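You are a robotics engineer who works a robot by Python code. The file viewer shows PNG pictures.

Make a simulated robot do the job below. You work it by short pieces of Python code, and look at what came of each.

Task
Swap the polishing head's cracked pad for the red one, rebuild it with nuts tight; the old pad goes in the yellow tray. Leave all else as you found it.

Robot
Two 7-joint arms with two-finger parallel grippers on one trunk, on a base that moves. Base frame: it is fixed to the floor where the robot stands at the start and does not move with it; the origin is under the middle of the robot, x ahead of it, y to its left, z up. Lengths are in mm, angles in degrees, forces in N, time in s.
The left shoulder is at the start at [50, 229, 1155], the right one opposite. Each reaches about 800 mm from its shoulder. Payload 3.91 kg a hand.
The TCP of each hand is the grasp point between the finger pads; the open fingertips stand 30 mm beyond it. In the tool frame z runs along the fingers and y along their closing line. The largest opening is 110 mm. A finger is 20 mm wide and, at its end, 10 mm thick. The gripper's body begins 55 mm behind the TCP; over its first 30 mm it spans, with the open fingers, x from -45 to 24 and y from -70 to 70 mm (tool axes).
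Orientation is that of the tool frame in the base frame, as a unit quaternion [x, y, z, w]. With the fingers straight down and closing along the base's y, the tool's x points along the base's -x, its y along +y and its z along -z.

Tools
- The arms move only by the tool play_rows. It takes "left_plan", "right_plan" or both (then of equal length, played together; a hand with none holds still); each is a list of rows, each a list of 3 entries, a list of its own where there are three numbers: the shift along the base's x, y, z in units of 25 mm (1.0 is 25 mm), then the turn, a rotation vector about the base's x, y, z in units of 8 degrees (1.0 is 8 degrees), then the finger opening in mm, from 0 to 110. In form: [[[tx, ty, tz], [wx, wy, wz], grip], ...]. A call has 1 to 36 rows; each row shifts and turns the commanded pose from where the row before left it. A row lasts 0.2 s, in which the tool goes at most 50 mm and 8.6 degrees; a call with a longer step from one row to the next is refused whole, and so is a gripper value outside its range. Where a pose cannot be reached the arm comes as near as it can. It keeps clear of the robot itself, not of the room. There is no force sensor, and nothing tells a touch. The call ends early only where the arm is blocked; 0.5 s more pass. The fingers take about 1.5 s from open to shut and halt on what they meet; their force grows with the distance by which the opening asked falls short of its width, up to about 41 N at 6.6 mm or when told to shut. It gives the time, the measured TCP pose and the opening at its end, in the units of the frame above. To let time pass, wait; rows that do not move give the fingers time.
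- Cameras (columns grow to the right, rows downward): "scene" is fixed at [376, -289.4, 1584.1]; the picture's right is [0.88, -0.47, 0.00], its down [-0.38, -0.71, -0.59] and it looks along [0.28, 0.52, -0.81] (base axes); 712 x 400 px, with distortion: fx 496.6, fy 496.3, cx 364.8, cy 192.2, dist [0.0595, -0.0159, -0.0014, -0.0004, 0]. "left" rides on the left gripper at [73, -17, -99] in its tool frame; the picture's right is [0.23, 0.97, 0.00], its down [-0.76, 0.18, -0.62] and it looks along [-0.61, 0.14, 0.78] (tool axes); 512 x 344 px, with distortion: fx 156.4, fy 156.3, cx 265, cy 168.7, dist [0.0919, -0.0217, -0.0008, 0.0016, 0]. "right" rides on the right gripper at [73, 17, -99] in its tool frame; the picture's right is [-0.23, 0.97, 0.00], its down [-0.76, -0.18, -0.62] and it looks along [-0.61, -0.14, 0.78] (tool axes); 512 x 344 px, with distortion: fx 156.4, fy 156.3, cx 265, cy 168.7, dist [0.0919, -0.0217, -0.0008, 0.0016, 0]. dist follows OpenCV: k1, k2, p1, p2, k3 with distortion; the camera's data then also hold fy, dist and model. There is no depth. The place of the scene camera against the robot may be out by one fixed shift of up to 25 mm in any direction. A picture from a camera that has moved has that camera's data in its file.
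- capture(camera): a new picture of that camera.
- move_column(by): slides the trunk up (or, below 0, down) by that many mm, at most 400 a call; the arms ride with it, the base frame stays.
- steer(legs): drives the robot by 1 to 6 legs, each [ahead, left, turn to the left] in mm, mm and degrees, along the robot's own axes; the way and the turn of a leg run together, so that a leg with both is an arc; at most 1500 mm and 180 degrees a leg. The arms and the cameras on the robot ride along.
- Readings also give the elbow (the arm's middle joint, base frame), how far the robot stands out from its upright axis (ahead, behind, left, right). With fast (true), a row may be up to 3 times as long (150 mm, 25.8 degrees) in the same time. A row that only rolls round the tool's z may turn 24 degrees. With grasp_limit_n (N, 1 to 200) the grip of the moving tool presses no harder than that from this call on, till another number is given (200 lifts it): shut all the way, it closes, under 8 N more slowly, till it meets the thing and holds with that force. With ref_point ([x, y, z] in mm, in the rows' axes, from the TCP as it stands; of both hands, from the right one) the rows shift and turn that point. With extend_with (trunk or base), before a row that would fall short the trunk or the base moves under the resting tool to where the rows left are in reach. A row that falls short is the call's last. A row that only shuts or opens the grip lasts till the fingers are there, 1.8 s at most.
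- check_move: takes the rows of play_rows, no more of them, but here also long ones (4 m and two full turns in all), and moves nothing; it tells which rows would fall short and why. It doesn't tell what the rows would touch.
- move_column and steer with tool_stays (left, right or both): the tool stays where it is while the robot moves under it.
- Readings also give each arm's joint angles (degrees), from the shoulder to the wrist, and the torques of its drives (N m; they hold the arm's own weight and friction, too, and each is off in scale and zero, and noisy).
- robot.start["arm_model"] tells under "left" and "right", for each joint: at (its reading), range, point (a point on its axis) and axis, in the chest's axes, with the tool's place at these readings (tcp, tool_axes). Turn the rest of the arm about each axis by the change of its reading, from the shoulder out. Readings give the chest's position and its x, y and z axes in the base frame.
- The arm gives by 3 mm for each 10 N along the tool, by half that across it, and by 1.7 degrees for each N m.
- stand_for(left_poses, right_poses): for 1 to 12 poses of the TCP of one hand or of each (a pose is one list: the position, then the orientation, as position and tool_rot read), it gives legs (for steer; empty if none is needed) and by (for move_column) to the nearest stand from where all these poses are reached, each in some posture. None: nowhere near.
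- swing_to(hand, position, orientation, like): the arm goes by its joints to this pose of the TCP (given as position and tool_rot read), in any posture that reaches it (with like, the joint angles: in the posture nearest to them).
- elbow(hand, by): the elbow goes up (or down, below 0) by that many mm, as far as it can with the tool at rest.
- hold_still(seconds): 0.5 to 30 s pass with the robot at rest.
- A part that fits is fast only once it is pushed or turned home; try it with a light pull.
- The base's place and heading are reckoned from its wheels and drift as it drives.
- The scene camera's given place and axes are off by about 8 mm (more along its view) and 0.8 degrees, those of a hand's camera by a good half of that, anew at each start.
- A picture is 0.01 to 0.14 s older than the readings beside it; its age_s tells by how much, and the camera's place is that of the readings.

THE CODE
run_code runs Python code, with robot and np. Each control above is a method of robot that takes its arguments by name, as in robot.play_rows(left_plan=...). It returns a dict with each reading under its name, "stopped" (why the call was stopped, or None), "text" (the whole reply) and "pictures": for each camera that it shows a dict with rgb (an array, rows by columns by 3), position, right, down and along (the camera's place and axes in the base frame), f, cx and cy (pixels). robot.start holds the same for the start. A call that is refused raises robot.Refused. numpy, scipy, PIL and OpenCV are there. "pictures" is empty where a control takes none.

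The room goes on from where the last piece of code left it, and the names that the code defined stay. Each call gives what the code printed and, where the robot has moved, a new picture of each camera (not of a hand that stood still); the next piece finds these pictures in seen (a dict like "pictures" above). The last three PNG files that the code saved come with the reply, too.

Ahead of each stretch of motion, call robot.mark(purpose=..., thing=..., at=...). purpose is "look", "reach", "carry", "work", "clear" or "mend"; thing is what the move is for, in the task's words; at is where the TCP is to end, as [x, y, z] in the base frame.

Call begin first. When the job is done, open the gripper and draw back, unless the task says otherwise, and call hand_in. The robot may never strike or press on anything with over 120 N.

Request:
begin()

```text
The code runs in /workdir/runs/start0.
t: 0.0
left_position: [427.1, 221.2, 1018.2]
left_tool_rot: [0.0, 1.0, 0.0, 0.0]
left_gripper_width: 109.9
left_joint angles: [78.6, 50.2, -65.8, 110.5, 88.5, -106.9, 58.6]
left_joint torques: [15.34, 1.68, 3.7, -0.92, 0.14, -0.04, -0.05]
left_elbow: [261.2, 456.1, 1119.7]
right_position: [399.2, -119.6, 1012.2]
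right_tool_rot: [0.0, 1.0, 0.001, 0.0]
right_gripper_width: 110.3
right_joint angles: [91.1, 37.7, -82.4, 113.3, -85.9, 97.2, -104.1]
right_joint torques: [11.0, -0.28, 7.36, -1.09, 0.17, -0.01, -0.04]
right_elbow: [306.2, -404.9, 1164.4]
trunk travel left (down, up): [-375.0, 128.0]
robot x, y, heading: [-1.7, 3.8, 0.1]
stands out: [474.0, 295.0, 525.0, 464.0]
chest position: [-0.0, 0.6, 1154.2]
chest axes: [[1.0, 0.0, 0.0], [0.0, 1.0, 0.0], [0.0, 0.0, 1.0]]
at 0 s; pictures: scene, right, left
```

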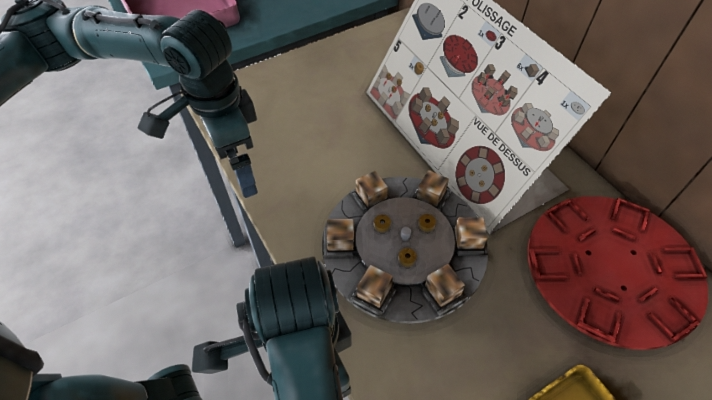

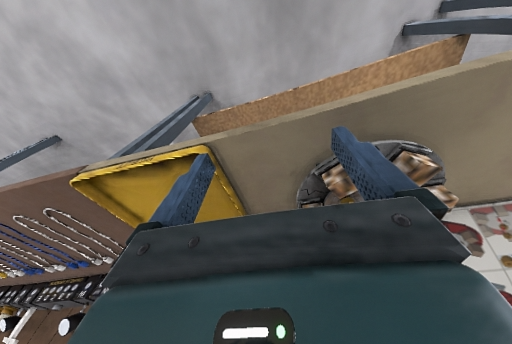

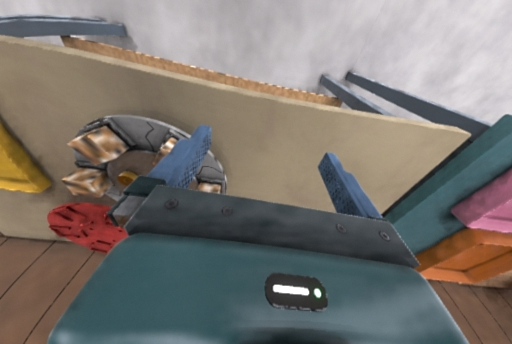

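```python
from PIL import Image
import cv2
print(robot.start.keys())
P=robot.start['pictures']
for k,v in P.items():
    print(k,{a:(b if a!='rgb' else b.shape) for a,b in v.items()})
print(robot.start['arm_model'])
def crop(pic,box,s,name):
    im=Image.fromarray(pic['rgb']).crop(box)
    im=im.resize((im.width*s,im.height*s),Image.LANCZOS); im.save(name)
crop(P['scene'],(355,0,625,240),5,'a.png')
crop(P['scene'],(305,155,505,335),6,'b.png')
crop(P['scene'],(512,180,712,400),5,'c.png')
```

```text
dict_keys(['stopped', 'text', 't', 'left_position', 'left_tool_rot', 'left_gripper_width', 'left_joint angles', 'left_joint torques', 'left_elbow', 'right_position', 'right_tool_rot', 'right_gripper_width', 'right_joint angles', 'right_joint torques', 'right_elbow', 'trunk travel left (down, up)', 'robot x, y, heading', 'stands out', 'chest position', 'chest axes', 'pictures', 'arm_model'])
scene {'position': array([ 376. , -289.4, 1584.1]), 'right': array([ 0.882 , -0.4712,  0.    ]), 'down': array([-0.3808, -0.7127, -0.5891]), 'along': array([ 0.2776,  0.5196, -0.8081]), 'f': 496.6, 'cx': 364.8, 'cy': 192.2, 'fy': 496.3, 'dist': array([ 0.0595, -0.0159, -0.0014, -0.0004,  0.    ]), 'model': 'radial', 'age_s': 0.036, 'rgb': (400, 712, 3)}
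right {'position': array([ 325.4, -101.3, 1109.3]), 'right': array([0.2281, 0.9736, 0.0014]), 'down': array([ 0.7616, -0.1794,  0.6227]), 'along': array([ 0.6066, -0.141 , -0.7824]), 'f': 156.4, 'cx': 265.0, 'cy': 168.7, 'fy': 156.3, 'dist': array([ 0.0919, -0.0217, -0.0008,  0.0016,  0.    ]), 'model': 'radial', 'age_s': 0.041, 'rgb': (344, 512, 3)}
left {'position': array([ 353.5,  203.8, 1115.9]), 'right': array([-2.275e-01,  9.737e-01,  6.000e-04]), 'down': array([0.7624, 0.1777, 0.6223]), 'along': array([ 0.6059,  0.1421, -0.7828]), 'f': 156.4, 'cx': 265.0, 'cy': 168.7, 'fy': 156.3, 'dist': array([ 0.0919, -0.0217, -0.0008,  0.0016,  0.    ]), 'model': 'radial', 'age_s': 0.049, 'rgb': (344, 512, 3)}
{'left': {'at': [78.61, 50.16, -65.77, 110.5, 88.46, -106.94, 58.6], 'range': [[-66.0, 170.0], [-23.0, 147.0], [-147.0, 147.0], [2.0, 144.0], [-164.0, 164.0], [-115.0, 115.0], [-172.0, 172.0]], 'point': [[50.0, 164.6, 0.0], [50.0, 229.0, 0.0], [108.4, 300.4, -11.8], [260.0, 455.3, -33.9], [325.1, 387.3, -6.5], [426.9, 220.8, 53.0], [426.9, 220.8, -2.0]], 'axis': [[0.0, -1.0, 0.0], [0.1975, 0.0, 0.9803], [-0.6281, -0.7678, 0.1265], [0.1288, -0.2629, -0.9562], [-0.4989, 0.8161, -0.2916], [-0.8532, -0.5215, 0.0003], [0.0001, 0.0004, 1.0]], 'slides': [False, False, False, False, False, False, False], 'tcp': [426.8, 220.7, -137.0], 'tool_axes': [[-1.0, -0.0005, 0.0001], [-0.0005, 1.0, -0.0004], [-0.0001, -0.0004, -1.0]]}, 'right': {'at': [91.09, 37.73, -82.4, 113.3, -85.92, 97.25, -104.09], 'range': [[-66.0, 170.0], [-23.0, 147.0], [-147.0, 147.0], [2.0, 144.0], [-164.0, 164.0], [-115.0, 115.0], [-172.0, 172.0]], 'point': [[50.0, -164.6, 0.0], [50.0, -229.0, 0.0], [123.5, -285.9, 1.4], [307.2, -403.0, 7.5], [349.8, -315.7, 21.0], [399.1, -119.4, 46.8], [399.1, -119.4, -8.2]],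 'axis': [[0.0, -1.0, 0.0], [0.019, 0.0, -0.9998], [0.7908, -0.6119, 0.015], [-0.0997, -0.1046, 0.9895], [0.2419, 0.9621, 0.1261], [-0.9698, 0.2439, -0.0001], [0.0, -0.0001, -1.0]], 'slides': [False, False, False, False, False, False, False], 'tcp': [399.1, -119.5, -143.2], 'tool_axes': [[-1.0, 0.0005, 0.0], [0.0005, 1.0, -0.0001], [0.0, -0.0001, -1.0]]}}
at 0 s; pictures: a.png, b.png, c.png
```

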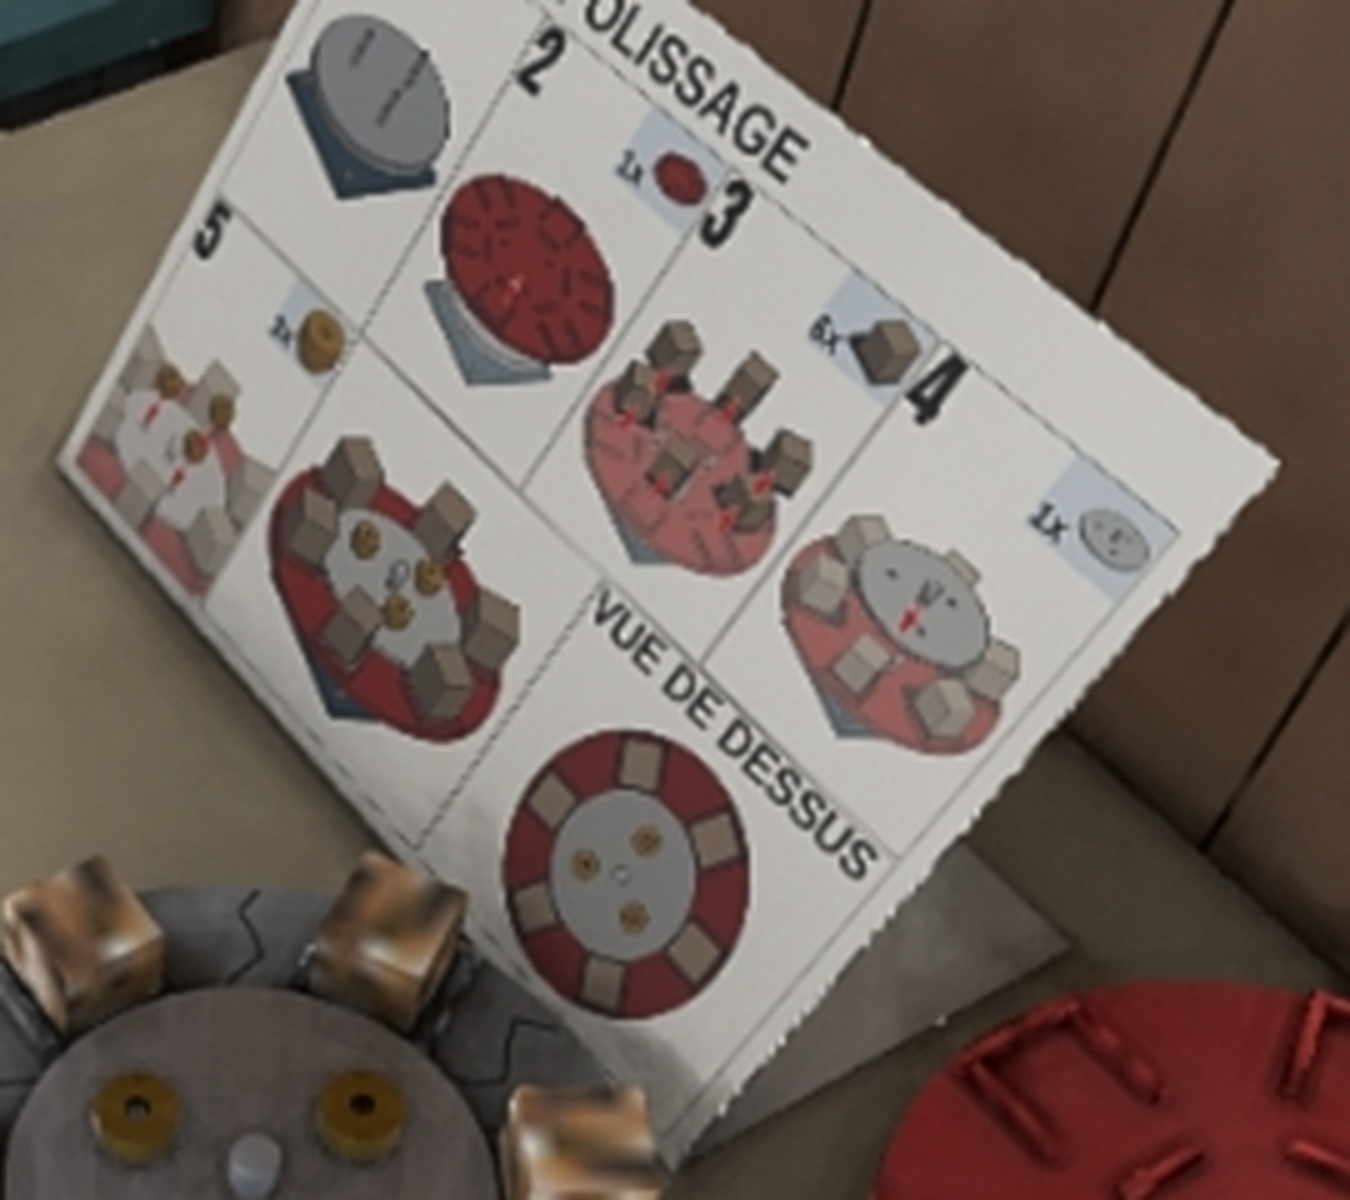

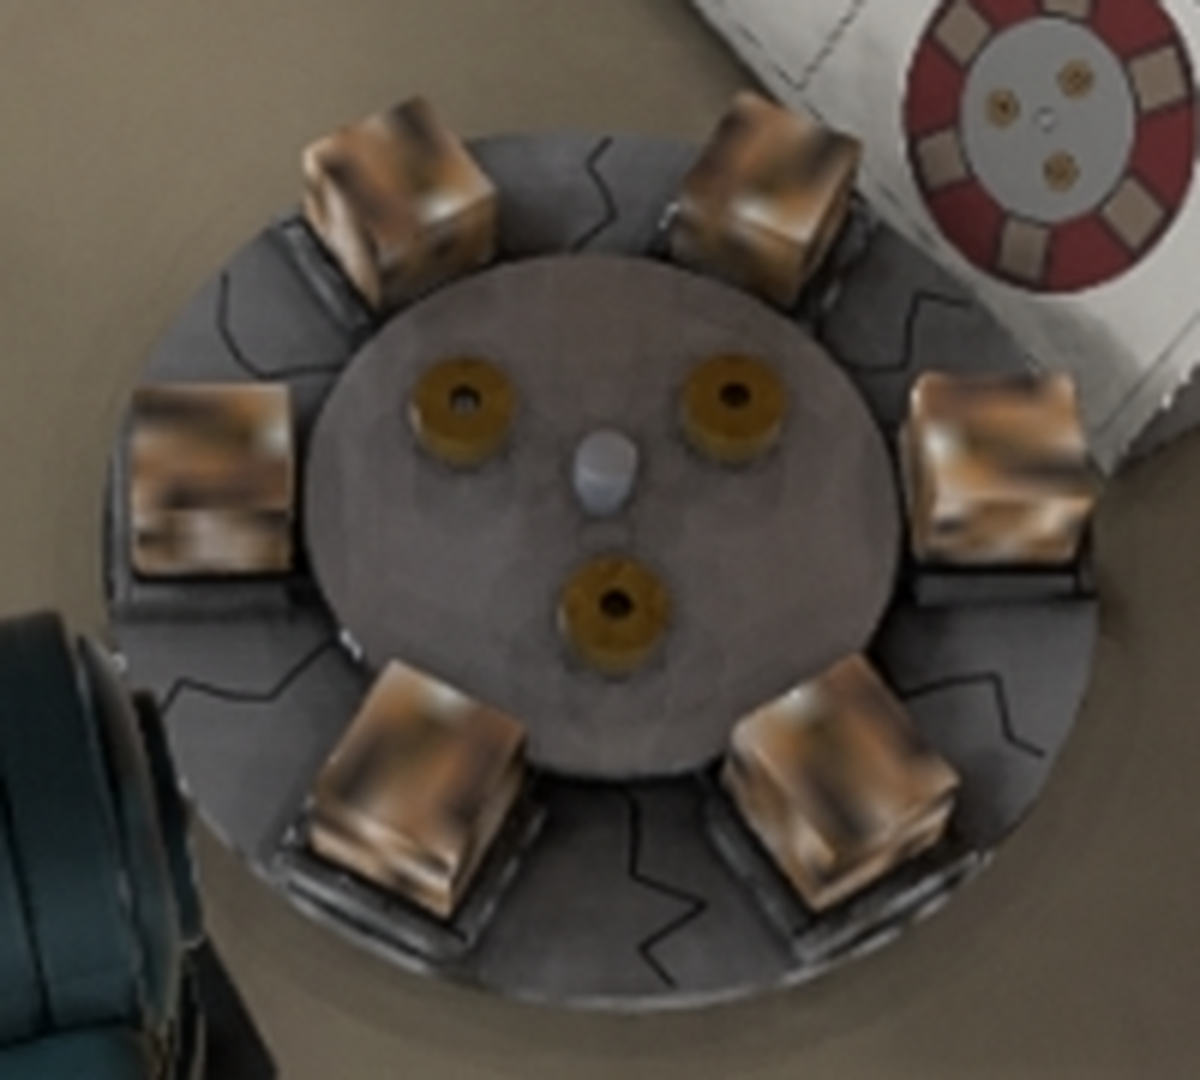

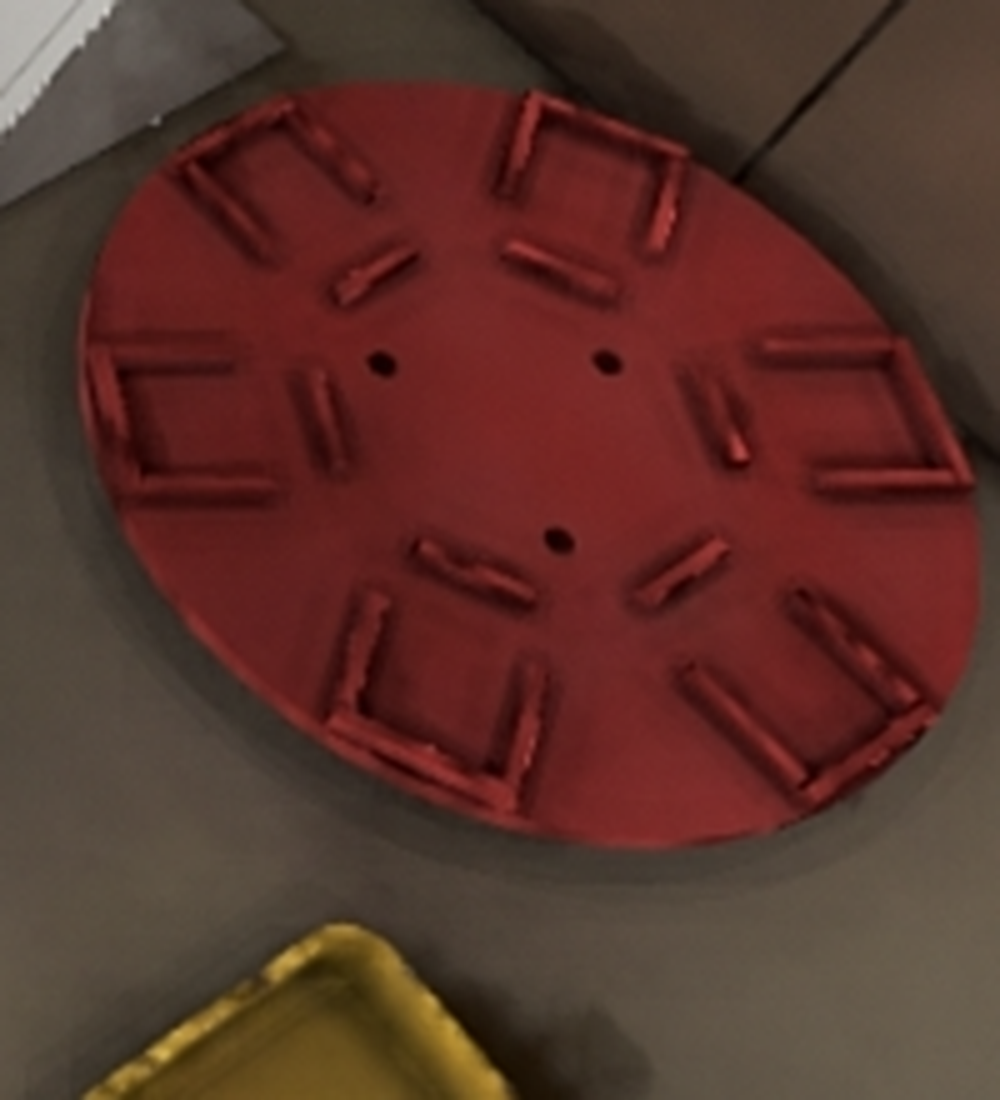

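```python
crop(P['right'],(0,0,512,344),3,'a.png')
crop(P['left'],(0,0,512,344),3,'b.png')
crop(P['scene'],(0,0,712,400),2,'c.png')
```

```text
at 0 s; pictures: a.png, b.png, c.png
```

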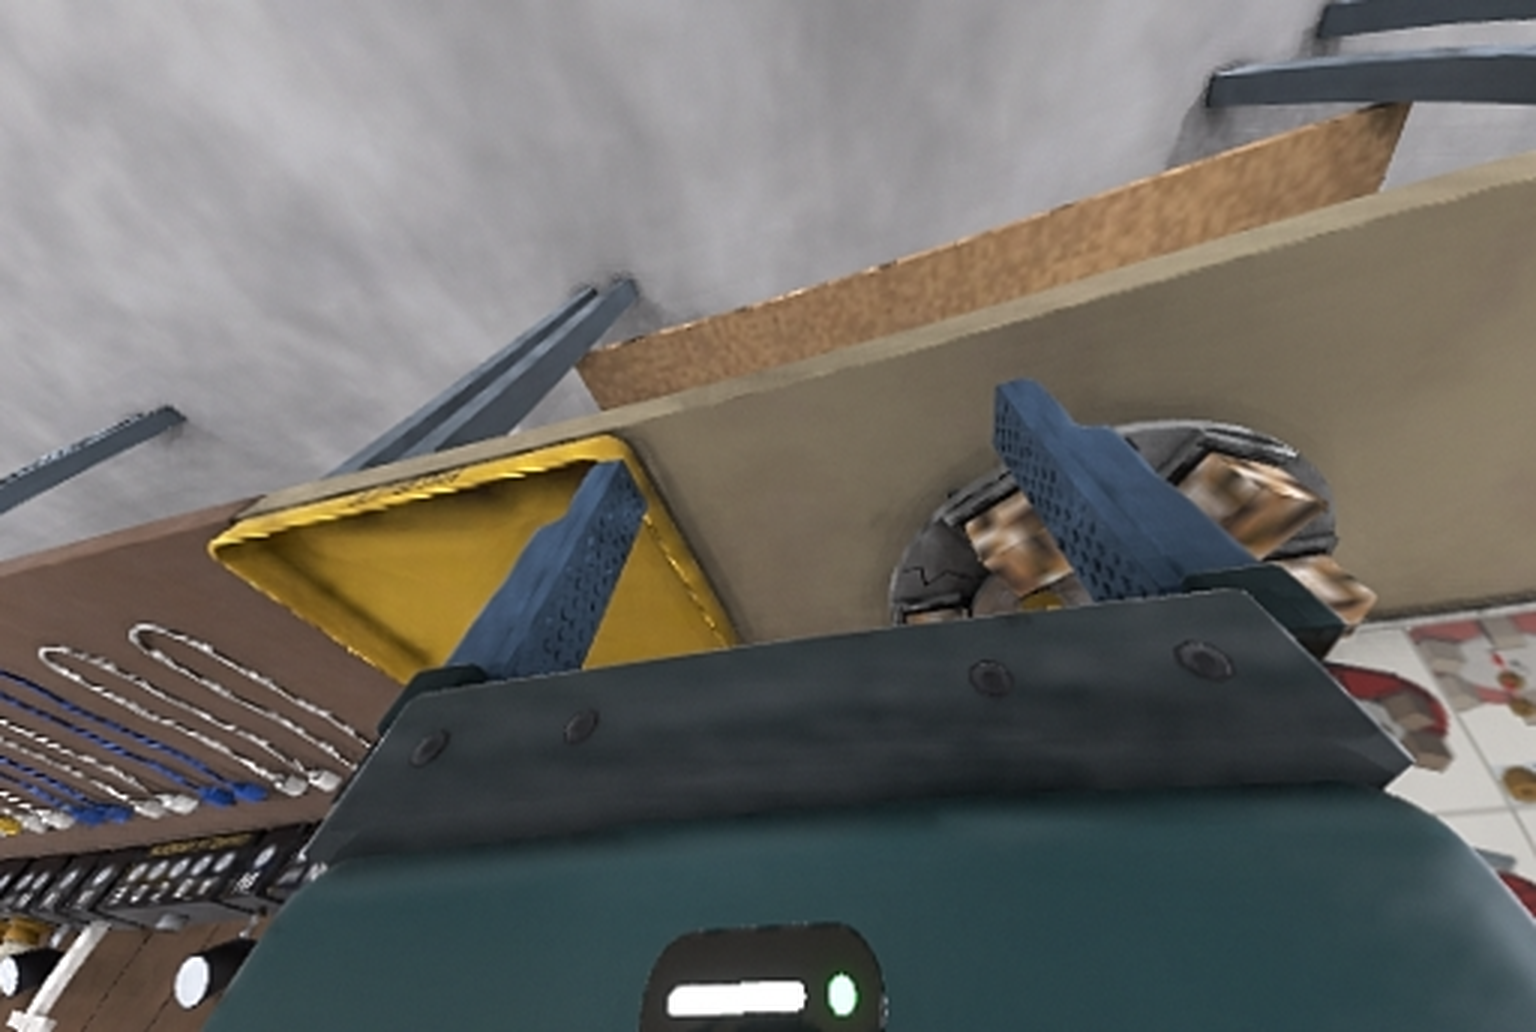

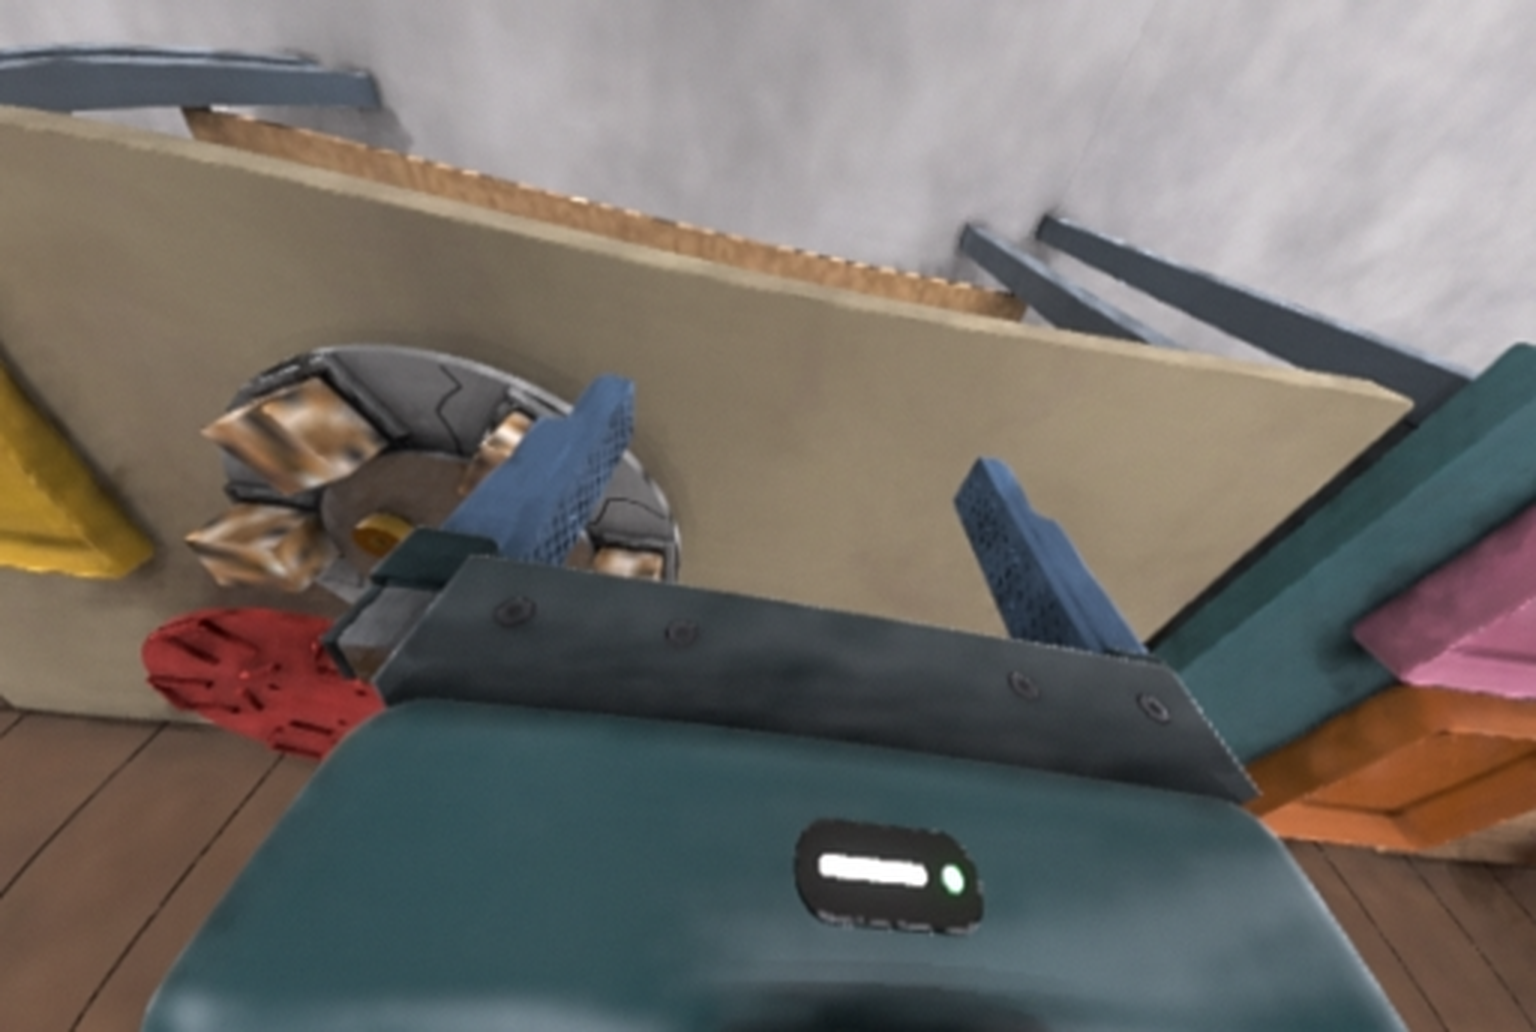

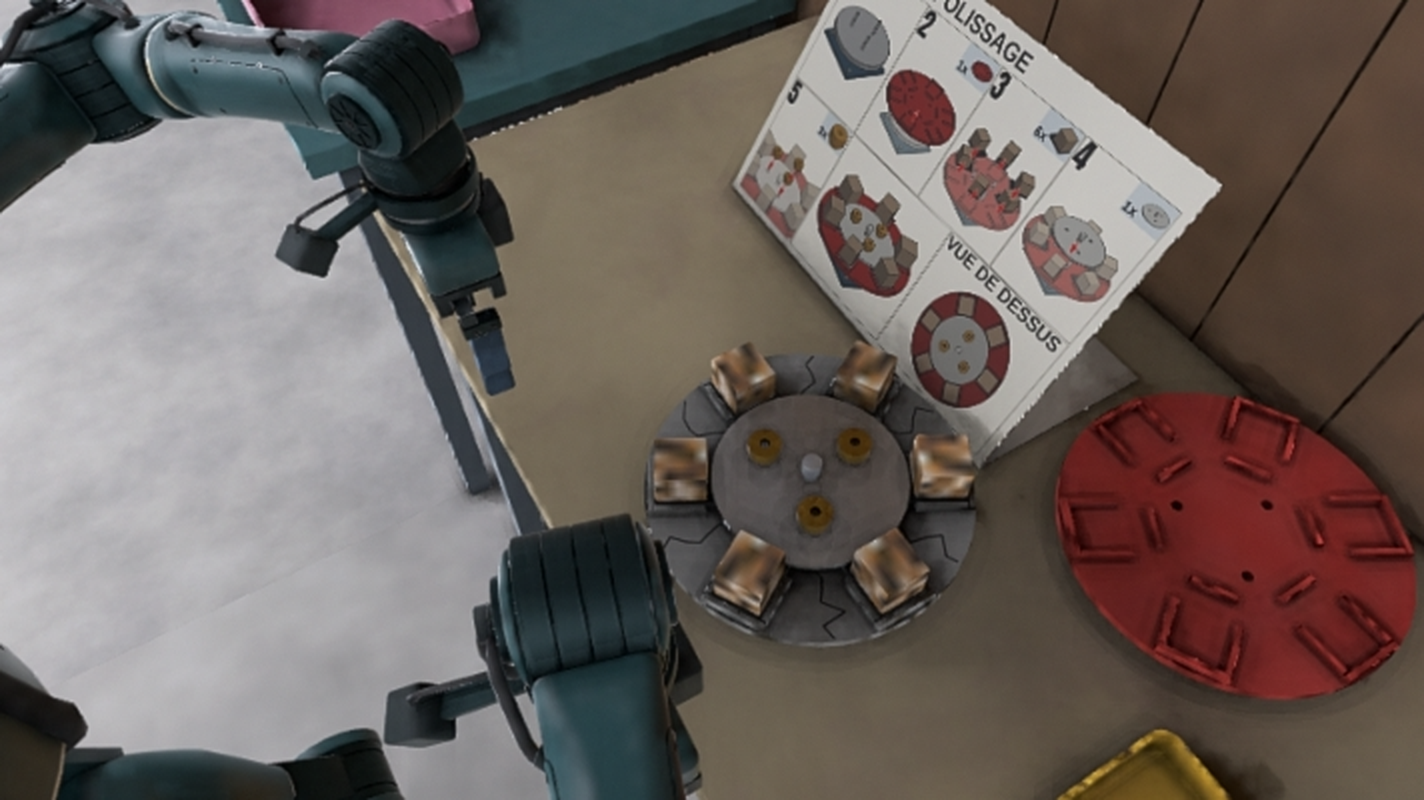

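```python
from scipy.spatial.transform import Rotation as Rot
from scipy.optimize import least_squares
np.set_printoptions(precision=1,suppress=True)
def Kd(p): return np.array([[p['f'],0,p['cx']],[0,p['fy'],p['cy']],[0,0,1.]]),np.array(p['dist'],float)
def Rm(p):
    R=np.array([p['right'],p['down'],p['along']],float)
    U,_,Vt=np.linalg.svd(R); return U@Vt
def ray(p,uv):
    K,d=Kd(p)
    n=cv2.undistortPointsIter(np.array([[uv]],float),K,d,None,None,(3,100,1e-9))[0,0]
    r=Rm(p).T@np.array([n[0],n[1],1]); return np.array(p['position'],float),r/np.linalg.norm(r)
def onz(p,uv,z):
    o,r=ray(p,uv); return o+r*(z-o[2])/r[2]
def proj(p,X):
    X=np.atleast_2d(np.array(X,float)); K,d=Kd(p)
    c=(X-p['position'])@Rm(p).T
    return cv2.projectPoints(c,np.zeros(3),np.zeros(3),K,d)[0][:,0,:]
def tri(obs):
    A=np.zeros((3,3));b=np.zeros(3);rs=[]
    for p,uv in obs:
        o,r=ray(p,uv);M=np.eye(3)-np.outer(r,r);A+=M;b+=M@o;rs.append((o,M))
    X=np.linalg.solve(A,b); return X,[round(float(np.linalg.norm(M@(X-o))),1) for o,M in rs]
S,L,R_=P['scene'],P['left'],P['right']
def c3(u,v): return ((u+.5)/3-.5,(v+.5)/3-.5)
def cb(u,v): return (305+(u+.5)/6-.5,155+(v+.5)/6-.5)
# near nut as seen in left
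print('nut',tri([(S,cb(614,603)),(L,c3(372,540))]))
print('tray corner',tri([(S,(512+345/5,180+925/5)),(L,c3(135,575))]))
for z in (800,830,860,880,900):
    print(z)
    print(' table edge L',onz(L,c3(0,122),z),onz(L,c3(700,275),z),onz(L,c3(1410,403),z))
    print(' table edge R',onz(R_,c3(240,515),z),onz(R_,c3(800,380),z),onz(R_,c3(1500,185),z))
    print(' S',onz(S,(245,205),z),onz(S,(272,260),z),onz(S,(235,70),z))
```

```text
nut (array([605.8,   7.7, 902.6]), [5.5, 5.5])
tray corner (array([ 761.6, -237.3,  834.8]), [3.8, 3.8])
800
 table edge L [ 450.1 -182.2  800. ] [436.  163.3 800. ] [416.  645.9 800. ]
 table edge R [ 472.3 -588.2  800. ] [ 456.8 -128.8  800. ] [442.8 241.1 800. ]
 S [429.1 295.9 800. ] [430.2 161.  800. ] [543.5 673.4 800. ]
830
 table edge L [ 440.9 -145.6  830. ] [428.2 167.2 830. ] [410.1 603.9 830. ]
 table edge R [ 458.1 -540.9  830. ] [ 444.  -126.2  830. ] [431.4 207.9 830. ]
 S [427.1 273.5 830. ] [428.1 143.7 830. ] [537.1 636.5 830. ]
860
 table edge L [ 431.7 -108.9  860. ] [420.3 171.  860. ] [404.1 562.  860. ]
 table edge R [ 443.8 -493.7  860. ] [ 431.3 -123.5  860. ] [420.  174.7 860. ]
 S [425.1 251.1 860. ] [426.  126.5 860. ] [530.7 599.7 860. ]
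880
 table edge L [425.6 -84.5 880. ] [415.1 173.6 880. ] [400.2 534.  880. ]
 table edge R [ 434.3 -462.2  880. ] [ 422.8 -121.7  880. ] [412.4 152.5 880. ]
 S [423.7 236.1 880. ] [424.6 115.  880. ] [526.4 575.2 880. ]
900
 table edge L [419.5 -60.  900. ] [409.9 176.1 900. ] [396.2 506.  900. ]
 table edge R [ 424.8 -430.8  900. ] [ 414.3 -119.9  900. ] [404.8 130.4 900. ]
 S [422.3 221.2 900. ] [423.3 103.5 900. ] [522.1 550.6 900. ]
at 0 s; pictures: none, as the robot has not moved
```

```python
def cc(u,v): return (512+(u+.5)/5-.5,180+(v+.5)/5-.5)
def circ(pts):
    pts=np.array(pts)[:,:2]
    f=lambda q:np.linalg.norm(pts-q[:2],axis=1)-q[2]
    r=least_squares(f,[*pts.mean(0),50]); return r.x,r.fun
redrim=[(400,82),(240,110),(130,190),(80,330),(120,500),(210,640),(330,745),(640,845),(780,830),(930,715),(980,560),(870,290),(750,185)]
for z in (835,845,855):
    print(z,'red',circ([onz(S,cc(*p),z) for p in redrim]))
    print([onz(S,cc(*p),z) for p in [(382,363),(607,362),(559,541)]])
oldrim=[(550,133),(270,230),(150,370),(108,560),(170,770),(300,900),(600,1000),(850,940),(1040,780),(1098,580),(1020,350)]
plate=[(590,253),(400,315),(303,510),(350,640),(600,772),(880,620),(897,510),(800,315)]
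for z in (860,870,880,890,900):
    print(z,'old',circ([onz(S,cb(*p),z) for p in oldrim]))
    print(z,'plate',circ([onz(S,cb(*p),z) for p in plate]))
for z in (890,900,910):
    print(z,'nuts',[onz(S,cb(*p),z) for p in [(464,399),(735,394),(615,602),(605,452)]])
print('tray')
for z in (850,860,870):
    print(z,onz(R_,c3(212,546),z),onz(R_,c3(615,438),z),onz(S,cc(345,925),z),onz(L,c3(120,575),z))
```

```text
835 red (array([ 931.2, -134.6,  141. ]), array([-2. , -0.6,  0.4, -0.3, -1.7,  0.6,  2.4,  1. ,  0.5, -3.2, -2.1,
        2.2,  2.8]))
[array([908. , -97.8, 835. ]), array([ 974.3, -132.4,  835. ]), array([ 911.4, -173.5,  835. ])]
845 red (array([ 923.7, -136.7,  139.1]), array([-2. , -0.6,  0.4, -0.3, -1.6,  0.6,  2.4,  1. ,  0.5, -3.2, -2.1,
        2.2,  2.8]))
[array([ 900.9, -100.4,  845. ]), array([ 966.3, -134.5,  845. ]), array([ 904.3, -175. ,  845. ])]
855 red (array([ 916.3, -138.7,  137.2]), array([-1.9, -0.6,  0.3, -0.3, -1.6,  0.6,  2.3,  1. ,  0.5, -3.2, -2.1,
        2.1,  2.8]))
[array([ 893.8, -103. ,  855. ]), array([ 958.3, -136.6,  855. ]), array([ 897.1, -176.6,  855. ])]
860 old (array([634.5,  54.3, 138. ]), array([ 0.5, -0.1, -0.8, -1.1,  1.1,  0.9,  1. , -1.9, -0.5,  0.4,  0.5]))
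860 plate (array([640.3,  61.2,  84.4]), array([-0.4, -0.8,  0. ,  0.1,  0.9, -0.4, -1.8,  2.4]))
870 old (array([630.9,  49.6, 136.1]), array([ 0.5, -0.1, -0.8, -1.1,  1.1,  0.9,  1. , -1.9, -0.5,  0.4,  0.5]))
870 plate (array([636.6,  56.4,  83.2]), array([-0.4, -0.8,  0. ,  0.1,  0.8, -0.3, -1.7,  2.3]))
880 old (array([627.3,  44.8, 134.2]), array([ 0.5, -0.1, -0.7, -1.1,  1.1,  0.9,  1. , -1.8, -0.5,  0.4,  0.5]))
880 plate (array([633. ,  51.5,  82. ]), array([-0.4, -0.8,  0. ,  0.1,  0.8, -0.3, -1.7,  2.3]))
890 old (array([623.8,  40.1, 132.3]), array([ 0.5, -0.1, -0.7, -1. ,  1.1,  0.8,  1. , -1.8, -0.5,  0.4,  0.5]))
890 plate (array([629.3,  46.7,  80.9]), array([-0.4, -0.8,  0. ,  0.1,  0.8, -0.3, -1.7,  2.3]))
900 old (array([620.2,  35.3, 130.4]), array([ 0.5, -0.1, -0.7, -1. ,  1.1,  0.8,  0.9, -1.8, -0.5,  0.4,  0.5]))
900 plate (array([625.7,  41.9,  79.7]), array([-0.4, -0.8,  0. ,  0.1,  0.8, -0.3, -1.7,  2.2]))
890 nuts [array([611.5,  91.2, 890. ]), array([678.4,  57.3, 890. ]), array([615.5,  17. , 890. ]), array([637.1,  58.1, 890. ])]
900 nuts [array([608.1,  85.7, 900. ]), array([674.1,  52.3, 900. ]), array([612.1,  12.5, 900. ]), array([633.3,  53.1, 900. ])]
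910 nuts [array([604.7,  80.2, 910. ]), array([669.7,  47.3, 910. ]), array([608.6,   8.1, 910. ]), array([629.5,  48. , 910. ])]
tray
850 [ 467.3 -552.   850. ] [ 446.8 -245.5  850. ] [ 757.5 -235.9  850. ] [ 736.8 -222.9  850. ]
860 [ 461.8 -534.6  860. ] [ 442.2 -239.9  860. ] [ 752.3 -236.6  860. ] [ 722.4 -206.8  860. ]
870 [ 456.3 -517.2  870. ] [ 437.5 -234.4  870. ] [ 747.1 -237.3  870. ] [ 708.  -190.8  870. ]
at 0 s; pictures: none, as the robot has not moved
```

```python
print('shelf',tri([(R_,c3(578,360)),(L,c3(183,110))]),tri([(R_,c3(1410,103)),(L,c3(1025,293))]))
print('legs',onz(R_,c3(628,280),0),onz(L,c3(375,80),0),onz(R_,c3(1210,85),0),onz(L,c3(965,232),0),onz(S,(240,246),0))
for u in (0,100,200,265,350,450,511):
    print(u,onz(R_,(u,0),0),onz(L,(u,0),0),onz(R_,(u,0),300),onz(L,(u,0),300))
print('scene floor',[onz(S,p,0) for p in [(0,130),(0,310),(100,370),(200,340)]])
print('tablecorner',tri([(S,(192,100)),(L,c3(1410,403))]))
print('sheet',[onz(S,p,830) for p in [(367,93),(490,232),(569,190)]])
print('back edge',[onz(S,p,830) for p in [(570,148),(625,198),(712,277)]], [onz(L,c3(*p),830) for p in [(20,708),(200,725)]])
dn=[0,1,0,0]
for pose in ([735,60,900],[800,-130,880],[915,-138,880]):
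    print(pose,robot.stand_for(right_poses=[pose+dn])['text'])
    print(pose,robot.stand_for(left_poses=[pose+dn])['text'])
crop(L,(30,180,150,270),10,'a.png')
crop(L,(50,100,240,210),7,'b.png')
crop(R_,(285,120,475,230),7,'c.png')
```

```text
shelf (array([ 539.7, -527.6,  321.1]), [4.2, 4.2]) (array([478.9, 569.3, 373.2]), [10.6, 10.6])
legs [ 499.3 -509.6    0. ] [ 486.1 -492.6    0. ] [463.9 579.1   0. ] [448.5 576.6   0. ] [404.6 729.1   0. ]
0 [ -110.4 -1306.4     0. ] [  498.2 -1079.4     0. ] [   7.4 -980.5  300. ] [ 459.3 -734.4  300. ]
100 [  36.6 -820.3    0. ] [ 413.6 -574.7    0. ] [ 114.7 -625.8  300. ] [ 397.5 -365.4  300. ]
200 [ 132.8 -368.5    0. ] [ 298.7 -124.1    0. ] [ 184.9 -296.2  300. ] [313.4 -35.9 300. ]
265 [199.6 -71.4   0. ] [226.3 173.6   0. ] [233.6 -79.5 300. ] [260.5 181.7 300. ]
350 [295.9 313.4   0. ] [141.5 563.5   0. ] [303.9 201.3 300. ] [198.5 466.8 300. ]
450 [410.1 757.7   0. ] [  46.2 1014.6    0. ] [387.2 525.4 300. ] [128.8 796.6 300. ]
511 [ 467.8 1045.4    0. ] [ -30.  1299.3    0. ] [429.3 735.3 300. ] [  73.1 1004.8  300. ]
scene floor [array([-283.1, 1737.8,    0. ]), array([-362.7,  869.6,    0. ]), array([-118.7,  514.4,    0. ]), array([175.4, 459.3,   0. ])]
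tablecorner (array([416.7, 599.4, 826.5]), [8.8, 8.8])
sheet [array([766.2, 430.7, 830. ]), array([789.3,  14.1, 830. ]), array([973.8,  20. , 830. ])]
back edge [array([1046.1,   98.9,  830. ]), array([1050.3,  -41.8,  830. ]), array([1054.6, -224.1,  830. ])] [array([1019.9, -471.4,  830. ]), array([1017.4, -307. ,  830. ])]
[735, 60, 900] legs: [[150.0, 225.0, 0.0], [0.0, 0.0, 15.0]]
by: 0.0
[735, 60, 900] legs: [[150.0, -75.0, 0.0], [0.0, 0.0, -15.0]]
by: 0.0
[800, -130, 880] legs: [[150.0, 0.0, 0.0], [0.0, 0.0, 30.0]]
by: -100.0
[800, -130, 880] legs: [[150.0, 0.0, 0.0], [0.0, 0.0, -60.0]]
by: 0.0
[915, -138, 880] legs: [[150.0, -75.0, 0.0], [0.0, 0.0, 60.0]]
by: -100.0
[915, -138, 880] legs: [[150.0, -150.0, 0.0], [0.0, 0.0, -60.0]]
by: -100.0
at 0 s; pictures: scene, a.png, b.png, c.png
```

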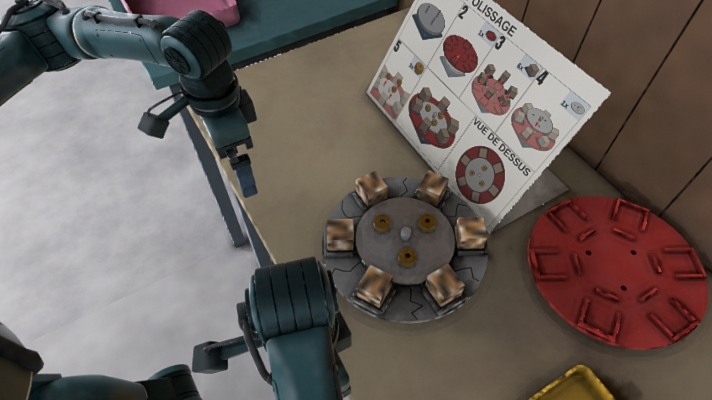

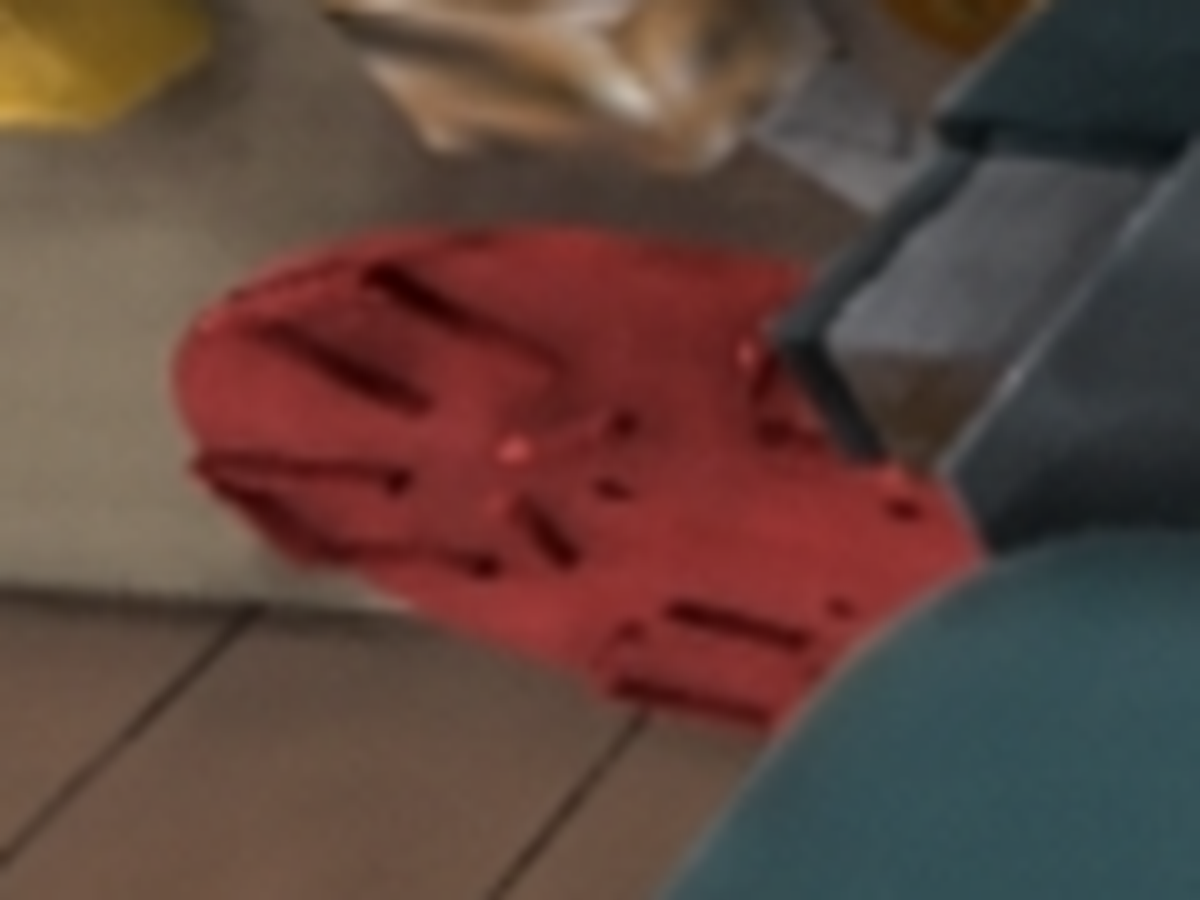

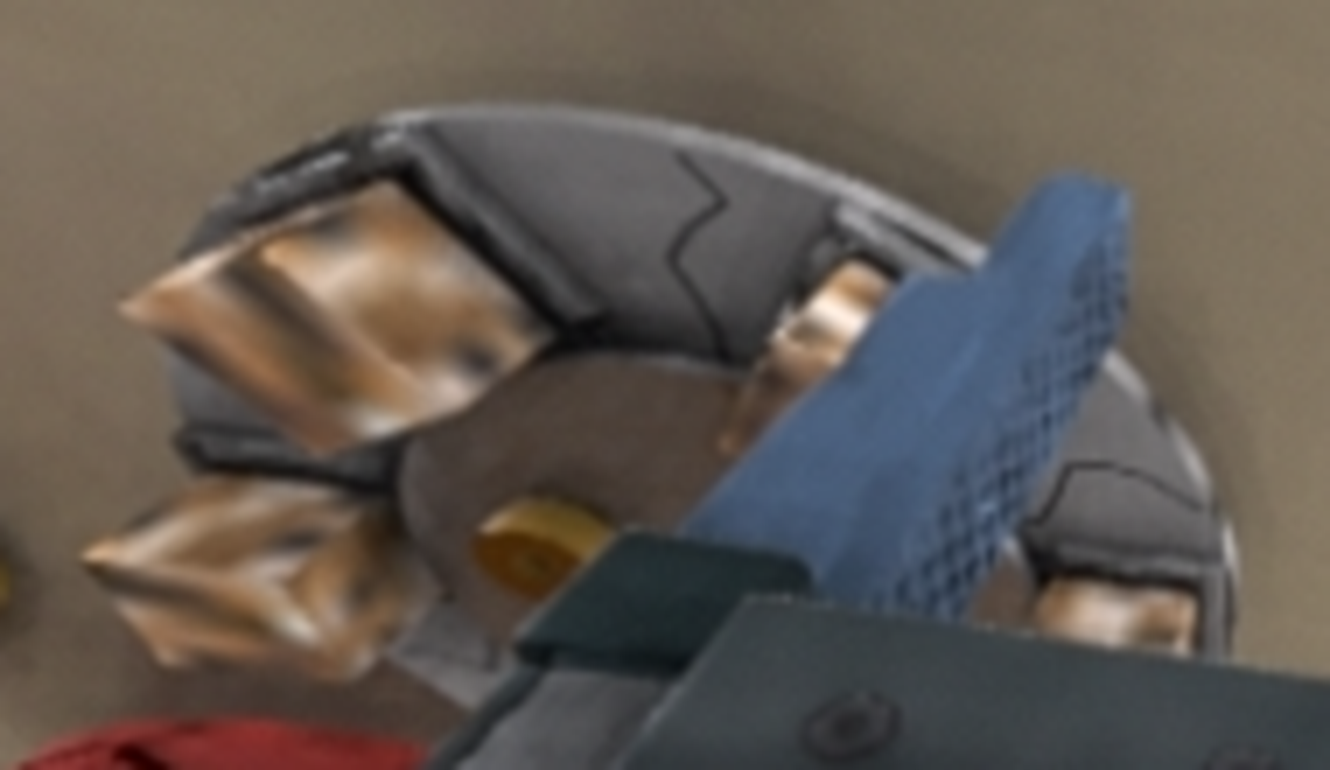

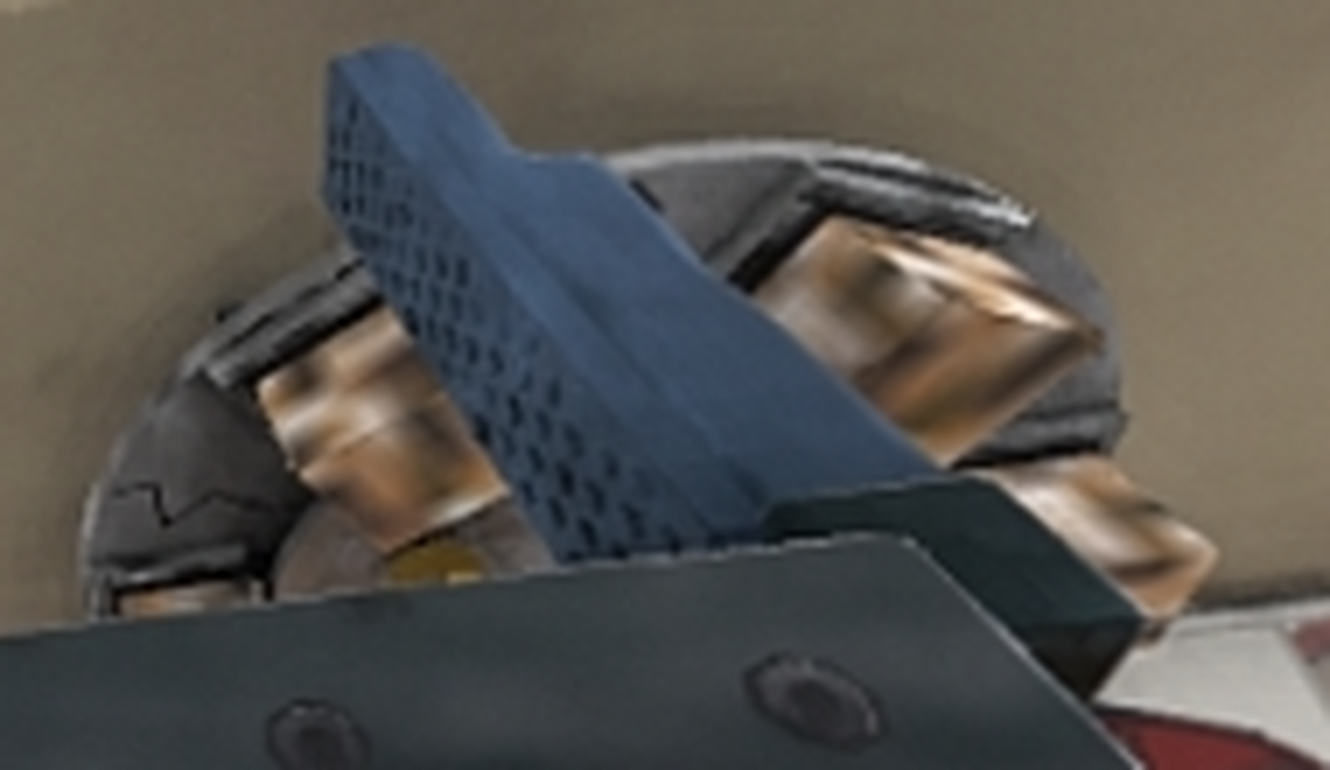

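```python
def ca(u,v): return (30+(u+.5)/10-.5,180+(v+.5)/10-.5)
lr=[(560,228),(400,235),(240,290),(172,380),(420,620),(580,680),(800,270)]
for z in (835,850,865,880,895):
    a=circ([onz(S,cc(*p),z) for p in redrim])[0]
    pts=np.array([onz(L,ca(*p),z) for p in lr])
    print(z,a,np.linalg.norm(pts[:,:2]-a[:2],axis=1)-a[2])
def cl(u,v): return (50+(u+.5)/7-.5,100+(v+.5)/7-.5)
def cr(u,v): return (285+(u+.5)/7-.5,120+(v+.5)/7-.5)
lo=[(520,110),(700,135),(900,215),(1140,410),(1225,560),(175,380),(230,210)]
ro=[(760,150),(620,165),(200,350),(95,520),(1120,390),(1050,230)]
for z in (855,865,875,885,895):
    a=circ([onz(S,cb(*p),z) for p in oldrim])[0]
    b=circ([onz(L,cl(*p),z) for p in lo]);c=circ([onz(R_,cr(*p),z) for p in ro])
    print(z,a,b[0],c[0],circ([onz(L,cl(*p),z) for p in lo]+[onz(R_,cr(*p),z) for p in ro]))
# tool-frame camera
def toolcam(p,pos,q):
    Rt=Rot.from_quat(q).as_matrix()
    d=dict(p); d['position']=Rt.T@(p['position']-np.array(pos))
    for k in ('right','down','along'): d[k]=Rt.T@p[k]
    return d
st=robot.start
TR=toolcam(R_,st['right_position'],st['right_tool_rot']);TL=toolcam(L,st['left_position'],st['left_tool_rot'])
print(TR['position'],TL['position'])
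def onax(p,uv,ax,val):
    o,r=ray(p,uv); return o+r*(val-o[ax])/r[ax]
for n,p in dict(pl1=(412,700),pl2=(1245,590),pl3=(303,855),pl4=(1415,762)).items(): print(n,onax(TR,c3(*p),0,24),onax(TR,c3(*p),2,-55))
for n,p in dict(tipin=(997,385),tipout=(1030,379),step=(1075,425),step2=(1110,428),base=(1260,570),tipin2=(995,440),tipL=(625,460),tipL2=(646,508),tipLo=(597,463)).items(): print(n,onax(TR,c3(*p),0,10),onax(TR,c3(*p),2,30),onax(TR,c3(*p),1,55 if p[0]>800 else -55))
```

```text
835 [ 931.2 -134.6  141. ] [11.8 13.7 15.9 22.4 25.  19.7  2.9]
850 [ 920.  -137.7  138.2] [ 23.6  19.2  11.    6.1  -8.4 -15.   21.5]
865 [ 908.9 -140.8  135.3] [ 38.6  29.3  12.1  -4.2 -41.  -49.7  41.8]
880 [ 897.8 -143.9  132.5] [ 56.4  43.6  19.6  -6.6 -70.9 -84.4  63.3]
895 [ 886.7 -147.   129.7] [  76.3   61.2   32.9   -0.1  -90.9 -119.1   85.8]
855 [636.3  56.7 138.9] [635.4  34.6 137.5] [658.   51.9 148.2] (array([646.6,  42.9, 143.4]), array([  7.3,   6.4,   2.6,  -6.9, -10.2,   6.1,   5.8,  -4.2,  -6.5,
        -7.1,  -8.4,  12.4,   2.8]))
865 [632.7  51.9 137. ] [624.6  41.1 132.3] [644.9  45.8 142.4] (array([634.3,  43.3, 137.3]), array([ 5.1,  5.7,  3.7, -2.6, -4.1,  0.6,  1.2, -5.1, -5.9, -2. , -1.7,
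        6.4, -1.4]))
875 [629.1  47.2 135.1] [613.8  47.6 127. ] [631.8  39.8 136.6] (array([622.8,  43.7, 132. ]), array([ 3.4,  5.4,  5.2,  1.8,  1.6, -5.4, -3.4, -5.5, -4.8,  3.1,  4.5,
       -0.2, -5.7]))
885 [625.5  42.4 133.2] [603.   54.1 121.7] [618.8  33.8 130.7] (array([612.3,  44.2, 127.5]), array([  2. ,   5.5,   7. ,   6. ,   6.7, -11.8,  -7.9,  -5.4,  -3.2,
         8.2,  10.1,  -7.4,  -9.9]))
895 [622.   37.7 131.3] [592.2  60.6 116.4] [605.7  27.8 124.9] (array([603.2,  44.6, 124.2]), array([  1.3,   6.1,   9.1,   9.9,  11.1, -18.7, -12.2,  -4.7,  -1. ,
        13.2,  14.9, -15.2, -13.8]))
[ 73.8  18.5 -97.1] [ 73.6 -17.4 -97.7]
pl1 [ 24.  -47.9 -60.2] [ 17.  -57.3 -55. ]
pl2 [ 24.   55.7 -61. ] [ 15.6  62.  -55. ]
pl3 [ 24.  -48.  -77.6] [ -34.1 -125.6  -55. ]
pl4 [ 24.   55.6 -78.4] [-38.2 101.9 -55. ]
tipin [10.  57.4 21. ] [ 5.2 60.4 30. ] [14.  55.  13.6]
tipout [10.  65.2 20.4] [ 4.8 69.  30. ] [23.9 55.  -5.2]
step [10.  65.4 -4. ] [-13.3  82.6  30. ] [ 24.2  55.  -24.7]
step2 [10.  70.4 -7.6] [-16.8  92.3  30. ] [ 29.   55.  -34.2]
base [ 10.   69.9 -47.9] [-91.2 151.4  30. ] [ 28.5  55.  -62.2]
tipin2 [10.  49.4 -3.7] [-13.1  60.5  30. ] [-1.7 55.  13.3]
tipL [ 10.  -49.2  22.9] [  6.2 -53.2  30. ] [  4.5 -55.   33.2]
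tipL2 [ 10.  -35.3  -4.1] [-13.4 -55.   30. ] [-13.3 -55.   29.9]
tipLo [ 10.  -58.7  24.5] [  7.1 -62.2  30. ] [ 13.1 -55.   18.7]
at 0 s; pictures: none, as the robot has not moved
```

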